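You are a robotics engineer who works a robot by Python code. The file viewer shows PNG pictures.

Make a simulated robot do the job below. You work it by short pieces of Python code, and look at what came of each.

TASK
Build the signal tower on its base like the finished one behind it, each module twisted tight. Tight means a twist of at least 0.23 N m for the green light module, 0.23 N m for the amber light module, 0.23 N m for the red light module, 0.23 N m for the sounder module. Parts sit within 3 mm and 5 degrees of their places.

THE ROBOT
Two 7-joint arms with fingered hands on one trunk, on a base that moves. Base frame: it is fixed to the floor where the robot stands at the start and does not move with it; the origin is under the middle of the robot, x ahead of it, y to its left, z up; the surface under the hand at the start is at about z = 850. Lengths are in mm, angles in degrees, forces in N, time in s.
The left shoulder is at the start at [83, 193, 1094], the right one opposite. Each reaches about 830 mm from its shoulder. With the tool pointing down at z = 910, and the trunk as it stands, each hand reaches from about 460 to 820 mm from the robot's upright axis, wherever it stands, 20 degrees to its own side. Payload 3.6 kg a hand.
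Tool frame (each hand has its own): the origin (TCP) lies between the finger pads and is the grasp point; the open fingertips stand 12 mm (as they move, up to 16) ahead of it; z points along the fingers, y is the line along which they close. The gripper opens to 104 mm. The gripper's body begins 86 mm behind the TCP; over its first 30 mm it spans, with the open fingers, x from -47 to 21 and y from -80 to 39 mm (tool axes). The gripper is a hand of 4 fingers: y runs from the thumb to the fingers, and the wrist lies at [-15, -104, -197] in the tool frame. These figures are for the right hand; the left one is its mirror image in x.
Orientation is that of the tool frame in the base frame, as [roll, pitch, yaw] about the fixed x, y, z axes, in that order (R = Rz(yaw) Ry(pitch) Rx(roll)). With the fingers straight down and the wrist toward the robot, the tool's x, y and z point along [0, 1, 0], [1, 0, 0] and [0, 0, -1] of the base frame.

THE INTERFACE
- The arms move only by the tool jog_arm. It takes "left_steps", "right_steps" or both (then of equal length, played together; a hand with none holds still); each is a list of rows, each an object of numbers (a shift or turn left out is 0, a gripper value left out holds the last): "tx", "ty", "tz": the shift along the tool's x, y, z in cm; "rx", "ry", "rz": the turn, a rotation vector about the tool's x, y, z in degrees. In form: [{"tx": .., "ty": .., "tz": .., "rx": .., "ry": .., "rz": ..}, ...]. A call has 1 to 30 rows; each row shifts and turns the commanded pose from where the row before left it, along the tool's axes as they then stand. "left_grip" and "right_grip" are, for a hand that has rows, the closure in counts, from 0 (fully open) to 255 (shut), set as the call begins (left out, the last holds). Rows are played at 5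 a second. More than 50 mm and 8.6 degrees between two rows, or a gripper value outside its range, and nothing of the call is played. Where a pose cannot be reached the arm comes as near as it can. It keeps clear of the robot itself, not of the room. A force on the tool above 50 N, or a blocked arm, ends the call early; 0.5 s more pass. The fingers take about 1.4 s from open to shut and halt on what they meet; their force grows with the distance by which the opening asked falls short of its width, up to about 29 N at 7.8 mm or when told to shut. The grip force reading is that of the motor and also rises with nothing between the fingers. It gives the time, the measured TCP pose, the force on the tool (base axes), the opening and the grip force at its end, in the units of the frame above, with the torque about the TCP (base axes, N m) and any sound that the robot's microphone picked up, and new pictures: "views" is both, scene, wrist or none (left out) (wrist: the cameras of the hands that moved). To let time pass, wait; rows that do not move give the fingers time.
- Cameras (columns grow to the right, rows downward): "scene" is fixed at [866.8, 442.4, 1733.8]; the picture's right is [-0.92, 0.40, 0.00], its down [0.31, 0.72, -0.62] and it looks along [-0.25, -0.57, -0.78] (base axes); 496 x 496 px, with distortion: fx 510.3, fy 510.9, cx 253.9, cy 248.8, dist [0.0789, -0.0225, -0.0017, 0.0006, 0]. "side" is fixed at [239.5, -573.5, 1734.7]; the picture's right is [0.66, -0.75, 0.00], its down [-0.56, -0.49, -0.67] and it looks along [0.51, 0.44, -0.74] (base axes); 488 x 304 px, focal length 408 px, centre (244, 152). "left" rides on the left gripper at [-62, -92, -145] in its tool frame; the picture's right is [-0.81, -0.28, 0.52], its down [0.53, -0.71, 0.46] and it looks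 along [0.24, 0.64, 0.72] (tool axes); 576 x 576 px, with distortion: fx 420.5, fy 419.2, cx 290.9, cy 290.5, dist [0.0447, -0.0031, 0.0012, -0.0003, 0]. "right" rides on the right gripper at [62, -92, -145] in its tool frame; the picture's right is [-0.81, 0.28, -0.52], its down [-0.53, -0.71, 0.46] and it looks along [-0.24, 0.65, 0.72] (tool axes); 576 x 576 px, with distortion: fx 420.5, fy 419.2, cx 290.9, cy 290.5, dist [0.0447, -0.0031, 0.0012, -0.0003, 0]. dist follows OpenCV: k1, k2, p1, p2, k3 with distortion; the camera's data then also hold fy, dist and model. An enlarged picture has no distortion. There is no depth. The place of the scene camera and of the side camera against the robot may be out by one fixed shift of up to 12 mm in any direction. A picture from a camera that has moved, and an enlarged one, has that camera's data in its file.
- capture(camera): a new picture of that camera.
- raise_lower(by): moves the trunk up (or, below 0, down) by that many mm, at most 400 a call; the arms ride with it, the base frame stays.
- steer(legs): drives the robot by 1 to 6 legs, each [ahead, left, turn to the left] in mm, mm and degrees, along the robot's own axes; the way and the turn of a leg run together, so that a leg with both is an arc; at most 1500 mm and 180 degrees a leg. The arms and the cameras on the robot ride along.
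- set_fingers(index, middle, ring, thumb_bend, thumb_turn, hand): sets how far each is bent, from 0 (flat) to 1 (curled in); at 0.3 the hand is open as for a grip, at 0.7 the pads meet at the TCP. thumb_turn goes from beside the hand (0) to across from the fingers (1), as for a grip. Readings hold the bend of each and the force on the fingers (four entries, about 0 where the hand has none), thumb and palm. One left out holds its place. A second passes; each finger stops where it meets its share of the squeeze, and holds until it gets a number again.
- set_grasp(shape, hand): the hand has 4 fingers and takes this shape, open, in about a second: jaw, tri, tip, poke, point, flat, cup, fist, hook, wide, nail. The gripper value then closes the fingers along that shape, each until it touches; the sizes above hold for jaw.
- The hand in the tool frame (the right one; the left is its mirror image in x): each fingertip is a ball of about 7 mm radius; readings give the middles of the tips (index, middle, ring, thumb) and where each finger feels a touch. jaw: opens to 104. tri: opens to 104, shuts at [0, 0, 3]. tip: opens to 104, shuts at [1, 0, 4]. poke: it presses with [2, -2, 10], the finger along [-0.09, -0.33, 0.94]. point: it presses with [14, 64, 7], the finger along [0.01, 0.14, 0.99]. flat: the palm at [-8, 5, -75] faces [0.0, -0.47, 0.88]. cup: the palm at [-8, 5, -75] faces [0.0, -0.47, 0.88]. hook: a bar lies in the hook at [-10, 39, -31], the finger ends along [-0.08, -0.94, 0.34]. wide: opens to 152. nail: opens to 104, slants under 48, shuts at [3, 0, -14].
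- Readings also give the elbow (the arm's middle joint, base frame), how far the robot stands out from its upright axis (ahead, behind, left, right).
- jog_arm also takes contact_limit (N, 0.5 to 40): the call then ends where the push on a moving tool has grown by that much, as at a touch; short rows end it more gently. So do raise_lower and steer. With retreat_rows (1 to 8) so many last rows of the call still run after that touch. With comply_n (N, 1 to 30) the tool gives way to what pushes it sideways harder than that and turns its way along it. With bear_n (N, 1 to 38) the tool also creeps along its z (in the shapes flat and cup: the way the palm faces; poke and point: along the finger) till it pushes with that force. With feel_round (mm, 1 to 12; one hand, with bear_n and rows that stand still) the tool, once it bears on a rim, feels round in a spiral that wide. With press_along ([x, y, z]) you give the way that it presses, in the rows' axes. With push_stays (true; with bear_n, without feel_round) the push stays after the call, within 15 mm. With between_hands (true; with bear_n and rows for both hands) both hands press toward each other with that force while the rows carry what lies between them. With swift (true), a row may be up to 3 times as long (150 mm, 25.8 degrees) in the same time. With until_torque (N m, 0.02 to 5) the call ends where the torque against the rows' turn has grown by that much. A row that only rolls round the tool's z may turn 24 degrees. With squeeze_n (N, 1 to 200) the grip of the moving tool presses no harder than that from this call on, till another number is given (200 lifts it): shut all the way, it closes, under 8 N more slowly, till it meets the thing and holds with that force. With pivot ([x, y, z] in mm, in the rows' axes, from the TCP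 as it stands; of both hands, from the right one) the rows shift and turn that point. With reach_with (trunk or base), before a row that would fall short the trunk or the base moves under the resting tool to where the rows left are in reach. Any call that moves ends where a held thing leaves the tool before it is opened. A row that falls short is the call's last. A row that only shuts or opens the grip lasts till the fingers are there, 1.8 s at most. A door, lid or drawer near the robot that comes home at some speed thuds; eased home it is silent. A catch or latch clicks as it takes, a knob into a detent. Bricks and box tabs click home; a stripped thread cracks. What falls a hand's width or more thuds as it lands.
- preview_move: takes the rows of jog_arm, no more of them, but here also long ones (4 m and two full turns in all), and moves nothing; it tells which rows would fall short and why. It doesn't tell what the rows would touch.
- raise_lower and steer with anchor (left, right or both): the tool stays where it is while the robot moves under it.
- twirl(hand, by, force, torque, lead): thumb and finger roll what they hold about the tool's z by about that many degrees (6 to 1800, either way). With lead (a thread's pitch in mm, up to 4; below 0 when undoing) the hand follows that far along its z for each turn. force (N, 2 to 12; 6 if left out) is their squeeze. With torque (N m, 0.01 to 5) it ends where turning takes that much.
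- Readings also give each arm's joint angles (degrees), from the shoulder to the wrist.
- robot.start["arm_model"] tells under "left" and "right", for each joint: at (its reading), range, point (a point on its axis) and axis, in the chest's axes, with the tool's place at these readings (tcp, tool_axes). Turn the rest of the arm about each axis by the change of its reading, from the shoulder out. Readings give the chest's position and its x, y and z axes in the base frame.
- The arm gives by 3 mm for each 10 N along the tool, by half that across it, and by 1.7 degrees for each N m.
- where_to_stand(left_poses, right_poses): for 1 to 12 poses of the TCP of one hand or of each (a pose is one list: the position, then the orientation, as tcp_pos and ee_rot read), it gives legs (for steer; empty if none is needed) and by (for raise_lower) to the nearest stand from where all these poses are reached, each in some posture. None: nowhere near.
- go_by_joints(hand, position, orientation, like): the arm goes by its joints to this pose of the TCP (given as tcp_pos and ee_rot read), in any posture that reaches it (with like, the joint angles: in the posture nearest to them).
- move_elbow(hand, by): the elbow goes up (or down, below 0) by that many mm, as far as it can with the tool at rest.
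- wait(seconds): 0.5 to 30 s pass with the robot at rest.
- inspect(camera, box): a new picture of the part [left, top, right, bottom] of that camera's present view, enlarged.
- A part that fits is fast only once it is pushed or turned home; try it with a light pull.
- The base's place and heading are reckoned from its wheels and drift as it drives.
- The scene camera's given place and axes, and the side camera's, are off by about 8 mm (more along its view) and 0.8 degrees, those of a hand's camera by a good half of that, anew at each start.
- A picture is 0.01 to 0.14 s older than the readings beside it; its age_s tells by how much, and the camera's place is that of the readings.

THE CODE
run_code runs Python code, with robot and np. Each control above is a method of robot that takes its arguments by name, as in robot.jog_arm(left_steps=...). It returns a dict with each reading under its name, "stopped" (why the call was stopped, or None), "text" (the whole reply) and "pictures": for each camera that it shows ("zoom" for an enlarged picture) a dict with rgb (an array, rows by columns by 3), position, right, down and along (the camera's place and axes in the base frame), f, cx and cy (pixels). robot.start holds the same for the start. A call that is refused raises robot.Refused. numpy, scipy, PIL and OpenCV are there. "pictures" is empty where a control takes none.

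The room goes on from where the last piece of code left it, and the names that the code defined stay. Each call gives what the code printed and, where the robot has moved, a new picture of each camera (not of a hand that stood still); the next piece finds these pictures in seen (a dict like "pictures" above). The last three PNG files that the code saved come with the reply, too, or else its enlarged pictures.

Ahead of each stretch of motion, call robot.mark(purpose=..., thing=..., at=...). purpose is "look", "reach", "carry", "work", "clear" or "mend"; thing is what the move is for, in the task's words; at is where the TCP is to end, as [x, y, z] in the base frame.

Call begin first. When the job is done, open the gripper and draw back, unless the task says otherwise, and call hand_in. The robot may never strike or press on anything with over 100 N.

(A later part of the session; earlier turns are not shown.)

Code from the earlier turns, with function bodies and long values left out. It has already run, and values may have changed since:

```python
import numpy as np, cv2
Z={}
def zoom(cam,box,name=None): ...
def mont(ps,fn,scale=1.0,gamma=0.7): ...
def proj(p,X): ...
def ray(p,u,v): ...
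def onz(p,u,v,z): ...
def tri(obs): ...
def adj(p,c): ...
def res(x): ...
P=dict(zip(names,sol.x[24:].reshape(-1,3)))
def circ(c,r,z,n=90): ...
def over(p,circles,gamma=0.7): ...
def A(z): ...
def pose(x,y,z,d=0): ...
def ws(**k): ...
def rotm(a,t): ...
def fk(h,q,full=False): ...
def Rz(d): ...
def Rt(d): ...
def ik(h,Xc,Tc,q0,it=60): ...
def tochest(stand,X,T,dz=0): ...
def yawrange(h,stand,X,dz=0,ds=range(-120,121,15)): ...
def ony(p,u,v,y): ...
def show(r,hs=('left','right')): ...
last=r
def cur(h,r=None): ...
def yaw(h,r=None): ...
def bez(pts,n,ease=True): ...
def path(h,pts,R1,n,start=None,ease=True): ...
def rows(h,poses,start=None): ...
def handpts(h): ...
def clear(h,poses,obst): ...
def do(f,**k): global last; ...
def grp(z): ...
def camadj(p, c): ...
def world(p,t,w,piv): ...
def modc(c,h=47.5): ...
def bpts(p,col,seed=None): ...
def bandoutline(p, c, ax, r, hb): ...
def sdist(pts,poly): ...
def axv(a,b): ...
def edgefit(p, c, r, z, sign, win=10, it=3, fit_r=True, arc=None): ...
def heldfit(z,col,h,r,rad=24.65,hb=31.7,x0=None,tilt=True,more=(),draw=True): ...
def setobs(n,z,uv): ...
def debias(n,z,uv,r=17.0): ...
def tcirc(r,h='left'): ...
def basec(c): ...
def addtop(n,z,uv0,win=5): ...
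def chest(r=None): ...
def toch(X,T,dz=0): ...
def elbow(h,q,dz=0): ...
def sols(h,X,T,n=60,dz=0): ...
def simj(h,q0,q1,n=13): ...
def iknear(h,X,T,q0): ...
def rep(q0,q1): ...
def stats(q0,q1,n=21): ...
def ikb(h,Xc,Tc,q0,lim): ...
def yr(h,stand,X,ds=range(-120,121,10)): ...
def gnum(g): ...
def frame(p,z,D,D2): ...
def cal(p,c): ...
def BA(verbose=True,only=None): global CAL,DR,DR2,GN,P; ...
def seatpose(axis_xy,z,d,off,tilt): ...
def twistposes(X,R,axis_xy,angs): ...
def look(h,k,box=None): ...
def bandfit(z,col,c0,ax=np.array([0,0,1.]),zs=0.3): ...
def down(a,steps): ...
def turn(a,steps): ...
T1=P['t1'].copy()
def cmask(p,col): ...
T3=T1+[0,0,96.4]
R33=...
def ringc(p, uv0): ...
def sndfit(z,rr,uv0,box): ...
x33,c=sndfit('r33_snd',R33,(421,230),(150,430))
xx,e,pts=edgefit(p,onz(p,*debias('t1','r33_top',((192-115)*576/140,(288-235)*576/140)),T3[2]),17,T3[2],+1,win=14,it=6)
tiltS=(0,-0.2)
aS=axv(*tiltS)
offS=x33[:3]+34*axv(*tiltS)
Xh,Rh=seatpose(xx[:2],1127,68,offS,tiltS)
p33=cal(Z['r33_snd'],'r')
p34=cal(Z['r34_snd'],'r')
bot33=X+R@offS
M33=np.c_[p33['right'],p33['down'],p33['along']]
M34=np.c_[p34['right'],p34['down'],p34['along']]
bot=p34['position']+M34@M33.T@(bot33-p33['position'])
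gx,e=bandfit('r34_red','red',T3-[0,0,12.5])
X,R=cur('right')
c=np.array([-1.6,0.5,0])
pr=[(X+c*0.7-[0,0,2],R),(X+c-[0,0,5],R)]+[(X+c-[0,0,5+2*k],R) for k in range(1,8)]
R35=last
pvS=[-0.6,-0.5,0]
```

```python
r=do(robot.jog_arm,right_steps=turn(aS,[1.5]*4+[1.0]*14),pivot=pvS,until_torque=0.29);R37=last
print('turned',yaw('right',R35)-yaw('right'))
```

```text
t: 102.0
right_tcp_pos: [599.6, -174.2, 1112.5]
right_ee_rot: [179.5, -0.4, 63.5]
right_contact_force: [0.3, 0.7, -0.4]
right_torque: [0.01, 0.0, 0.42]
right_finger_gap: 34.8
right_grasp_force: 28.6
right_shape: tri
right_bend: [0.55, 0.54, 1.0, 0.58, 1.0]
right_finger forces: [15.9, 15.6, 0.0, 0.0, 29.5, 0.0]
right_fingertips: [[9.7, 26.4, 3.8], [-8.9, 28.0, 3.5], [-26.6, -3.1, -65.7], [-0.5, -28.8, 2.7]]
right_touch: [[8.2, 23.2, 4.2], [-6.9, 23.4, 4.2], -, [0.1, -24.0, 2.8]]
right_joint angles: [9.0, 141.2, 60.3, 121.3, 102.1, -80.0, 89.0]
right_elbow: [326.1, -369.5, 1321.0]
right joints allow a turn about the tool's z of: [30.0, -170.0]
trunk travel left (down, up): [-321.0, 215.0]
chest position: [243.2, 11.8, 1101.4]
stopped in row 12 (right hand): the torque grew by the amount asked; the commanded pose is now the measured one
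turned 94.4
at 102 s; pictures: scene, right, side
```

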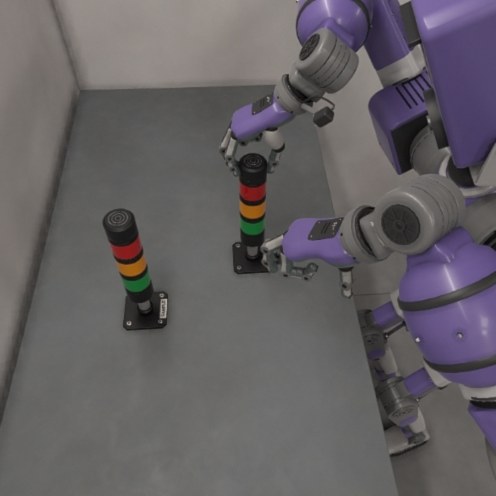

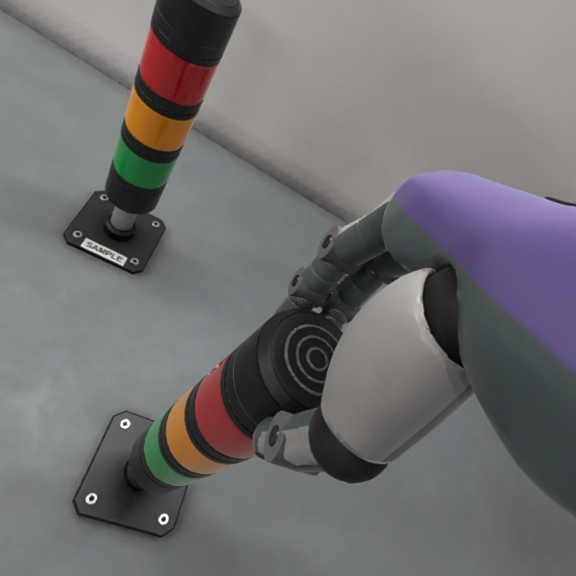

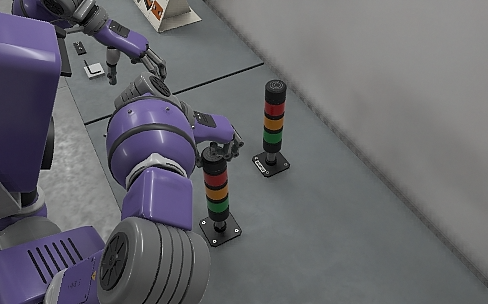

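```python
def away():
    X,R=cur('right');up=[(X+[0,0,dz],R) for dz in(10,26,44)]
    return up+path('right',[[X[0],X[1]-10,1185],[590,-290,1185],[570,-385,1175]],Rt(-5),8,start=up[-1])
pr=away();print(clear('right',pr[3:],{'tower':(T1,25,1129)}))
pv=robot.preview_move(right_steps=rows('right',pr));print(pv['text']);assert 'every row is in reach' in pv['text']
robot.mark(purpose='clear',thing='sounder module',at=[570,-385,1175])
r=do(robot.jog_arm,right_steps=[{}],right_grip=30)
r=do(robot.jog_arm,right_steps=rows('right',away()));R38=last
a=zoom('scene',[190,140,330,280],'s38');b=zoom('scene',[65,195,205,335],'s38b');c=zoom('left',[400,0,576,275],'l38');d=zoom('side',[160,70,330,255],'d38')
mont([a,b,c],'a.png');mont([d],'b.png',scale=2)
```

```text
{'tower': 28}
every row is in reach
right fingertips at the last pose, as now bent (base frame): [[596.0, -377.0, 1171.0], [596.0, -396.0, 1171.0], [563.0, -410.0, 1241.0], [539.0, -383.0, 1172.0]]
t: 103.6
right_tcp_pos: [598.8, -174.2, 1112.5]
right_ee_rot: [179.4, -0.3, 63.3]
right_contact_force: [0.9, -0.3, 0.2]
right_mean force: [0.47, 0.12, 0.3]
right_torque: [0.01, 0.02, 0.01]
right_finger_gap: 92.9
right_grasp_force: 0.2
right_shape: tri
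right_bend: [0.34, 0.35, 0.95, 0.34, 0.98]
right_finger forces: [0.1, 0.0, 0.0, 0.1, 0.0, 0.1]
right_fingertips: [[9.3, 52.9, 4.4], [-7.9, 52.7, 3.8], [-25.3, -7.4, -56.0], [-1.3, -53.7, 2.9]]
right_joint angles: [9.0, 141.4, 60.2, 121.2, 102.2, -80.1, 89.3]
right_elbow: [322.7, -371.0, 1320.5]
right joints allow a turn about the tool's z of: [30.0, -170.0]
trunk travel left (down, up): [-321.0, 215.0]
chest position: [243.2, 11.8, 1101.4]
t: 106.3
right_tcp_pos: [569.9, -385.0, 1173.7]
right_ee_rot: [-179.8, -0.4, 85.0]
right_contact_force: [-0.8, -0.4, 0.8]
right_torque: [0.02, -0.02, -0.04]
right_finger_gap: 92.5
right_grasp_force: 0.2
right_shape: tri
right_bend: [0.34, 0.35, 0.95, 0.34, 0.98]
right_finger forces: [0.0, 0.1, 0.0, 0.0, 0.1, 0.0]
right_fingertips: [[9.3, 52.9, 4.4], [-7.9, 52.7, 3.8], [-25.3, -7.4, -56.0], [0.5, -53.8, 2.2]]
right_joint angles: [15.6, 109.4, 58.3, 102.5, 103.8, -88.7, 25.7]
right_elbow: [239.1, -468.7, 1207.5]
right joints allow a turn about the tool's z of: [100.0, -100.0]
trunk travel left (down, up): [-321.0, 215.0]
chest position: [243.2, 11.9, 1101.3]
at 106 s; pictures: scene, right, side, a.png, b.png
```

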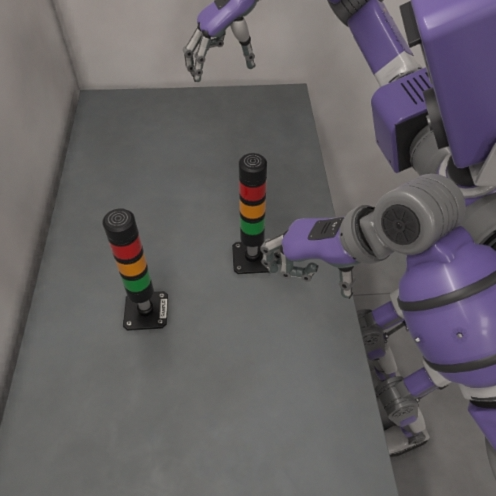

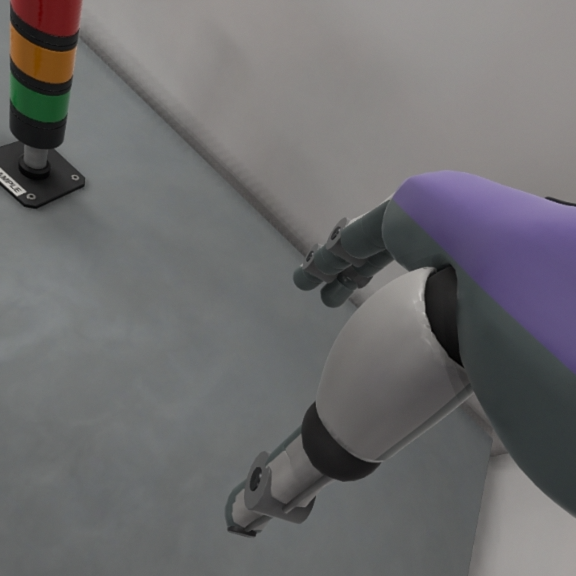

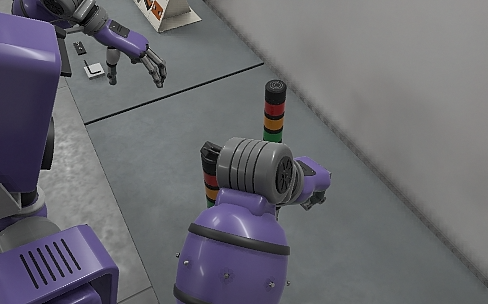

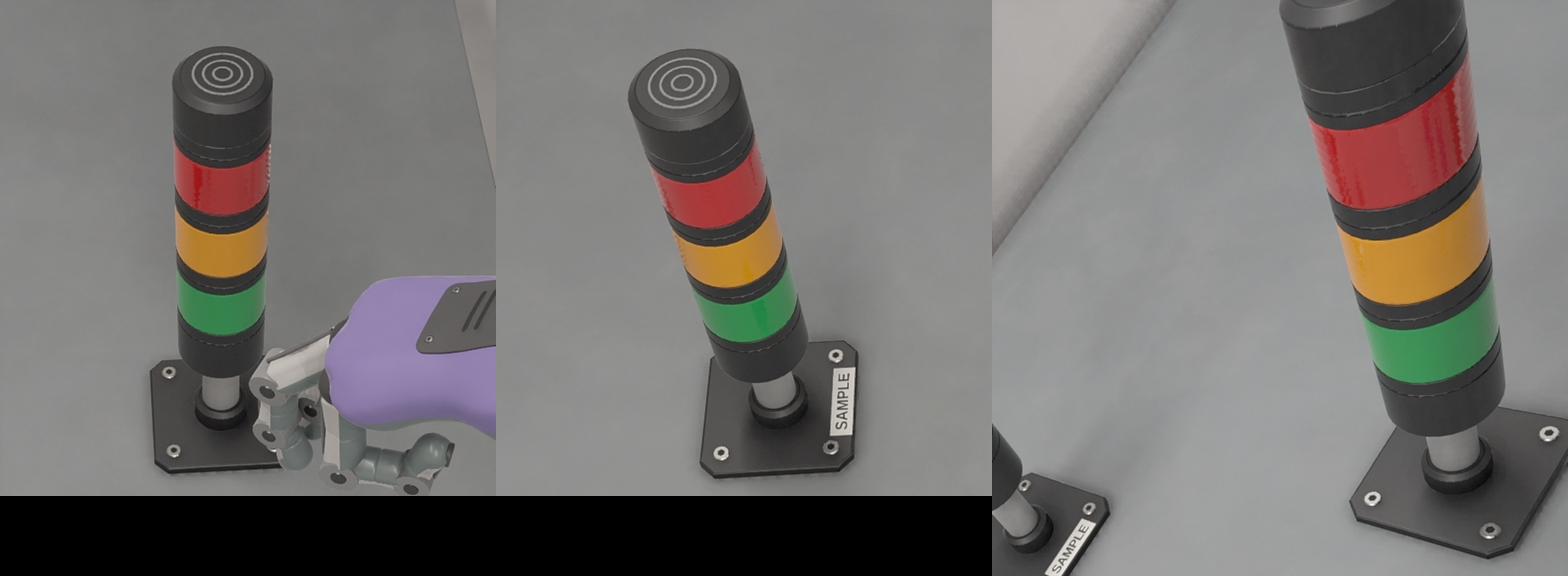

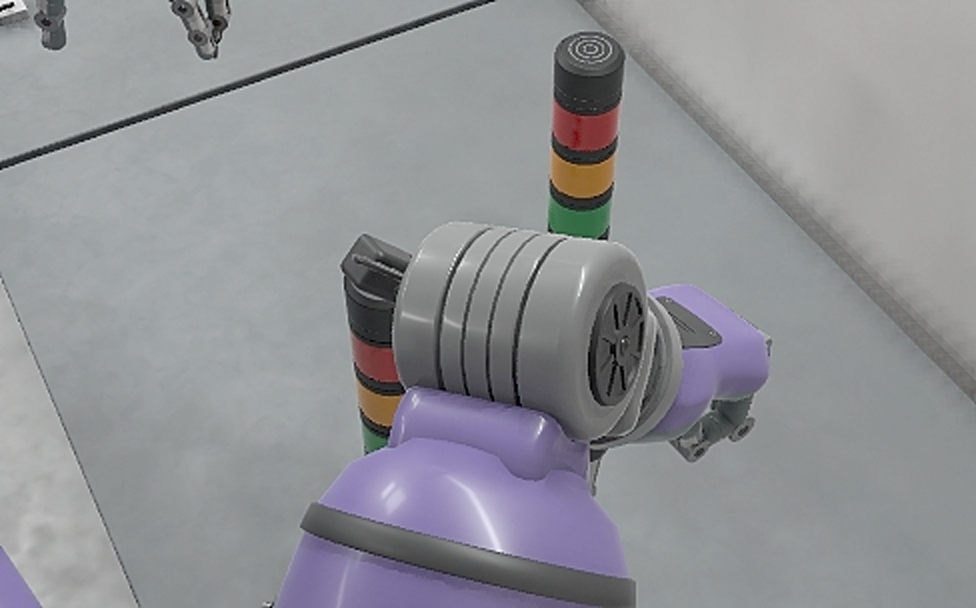

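```python
p=cal(Z['s38'],'s');top=onz(p,222,73,P['sample'][2]);print('top off axis',(top-P['base'])[:2].round(1))
q=cal(Z['s38b'],'s');print('sample top moved',(onz(q,682-496,82,P['sample'][2])-P['sample']).round(1))
for i,col in enumerate(['green','amber','red']):
    c0=np.r_[T1[:2],T1[2]-12.5+48.2*i];g,e=bandfit('s38',col,c0);g2,e2=bandfit('s38b',col,np.r_[P['sample'][:2],c0[2]]);print(col,(g-c0).round(1),'sample',(g2[:2]-P['sample'][:2]).round(1))
```

```text
top off axis [-0.2 -0.6]
sample top moved [ 0.1 -0.5  0. ]
green [ 0.1 -0.1 -0. ] sample [0.2 0. ]
amber [ 0.1 -0.1 -0. ] sample [0.2 0.1]
red [ 0.1  0.  -0. ] sample [0.2 0.1]
at 106 s; pictures: none, as the robot has not moved
```

Request:
hand_in()

```text
Handed in.
```

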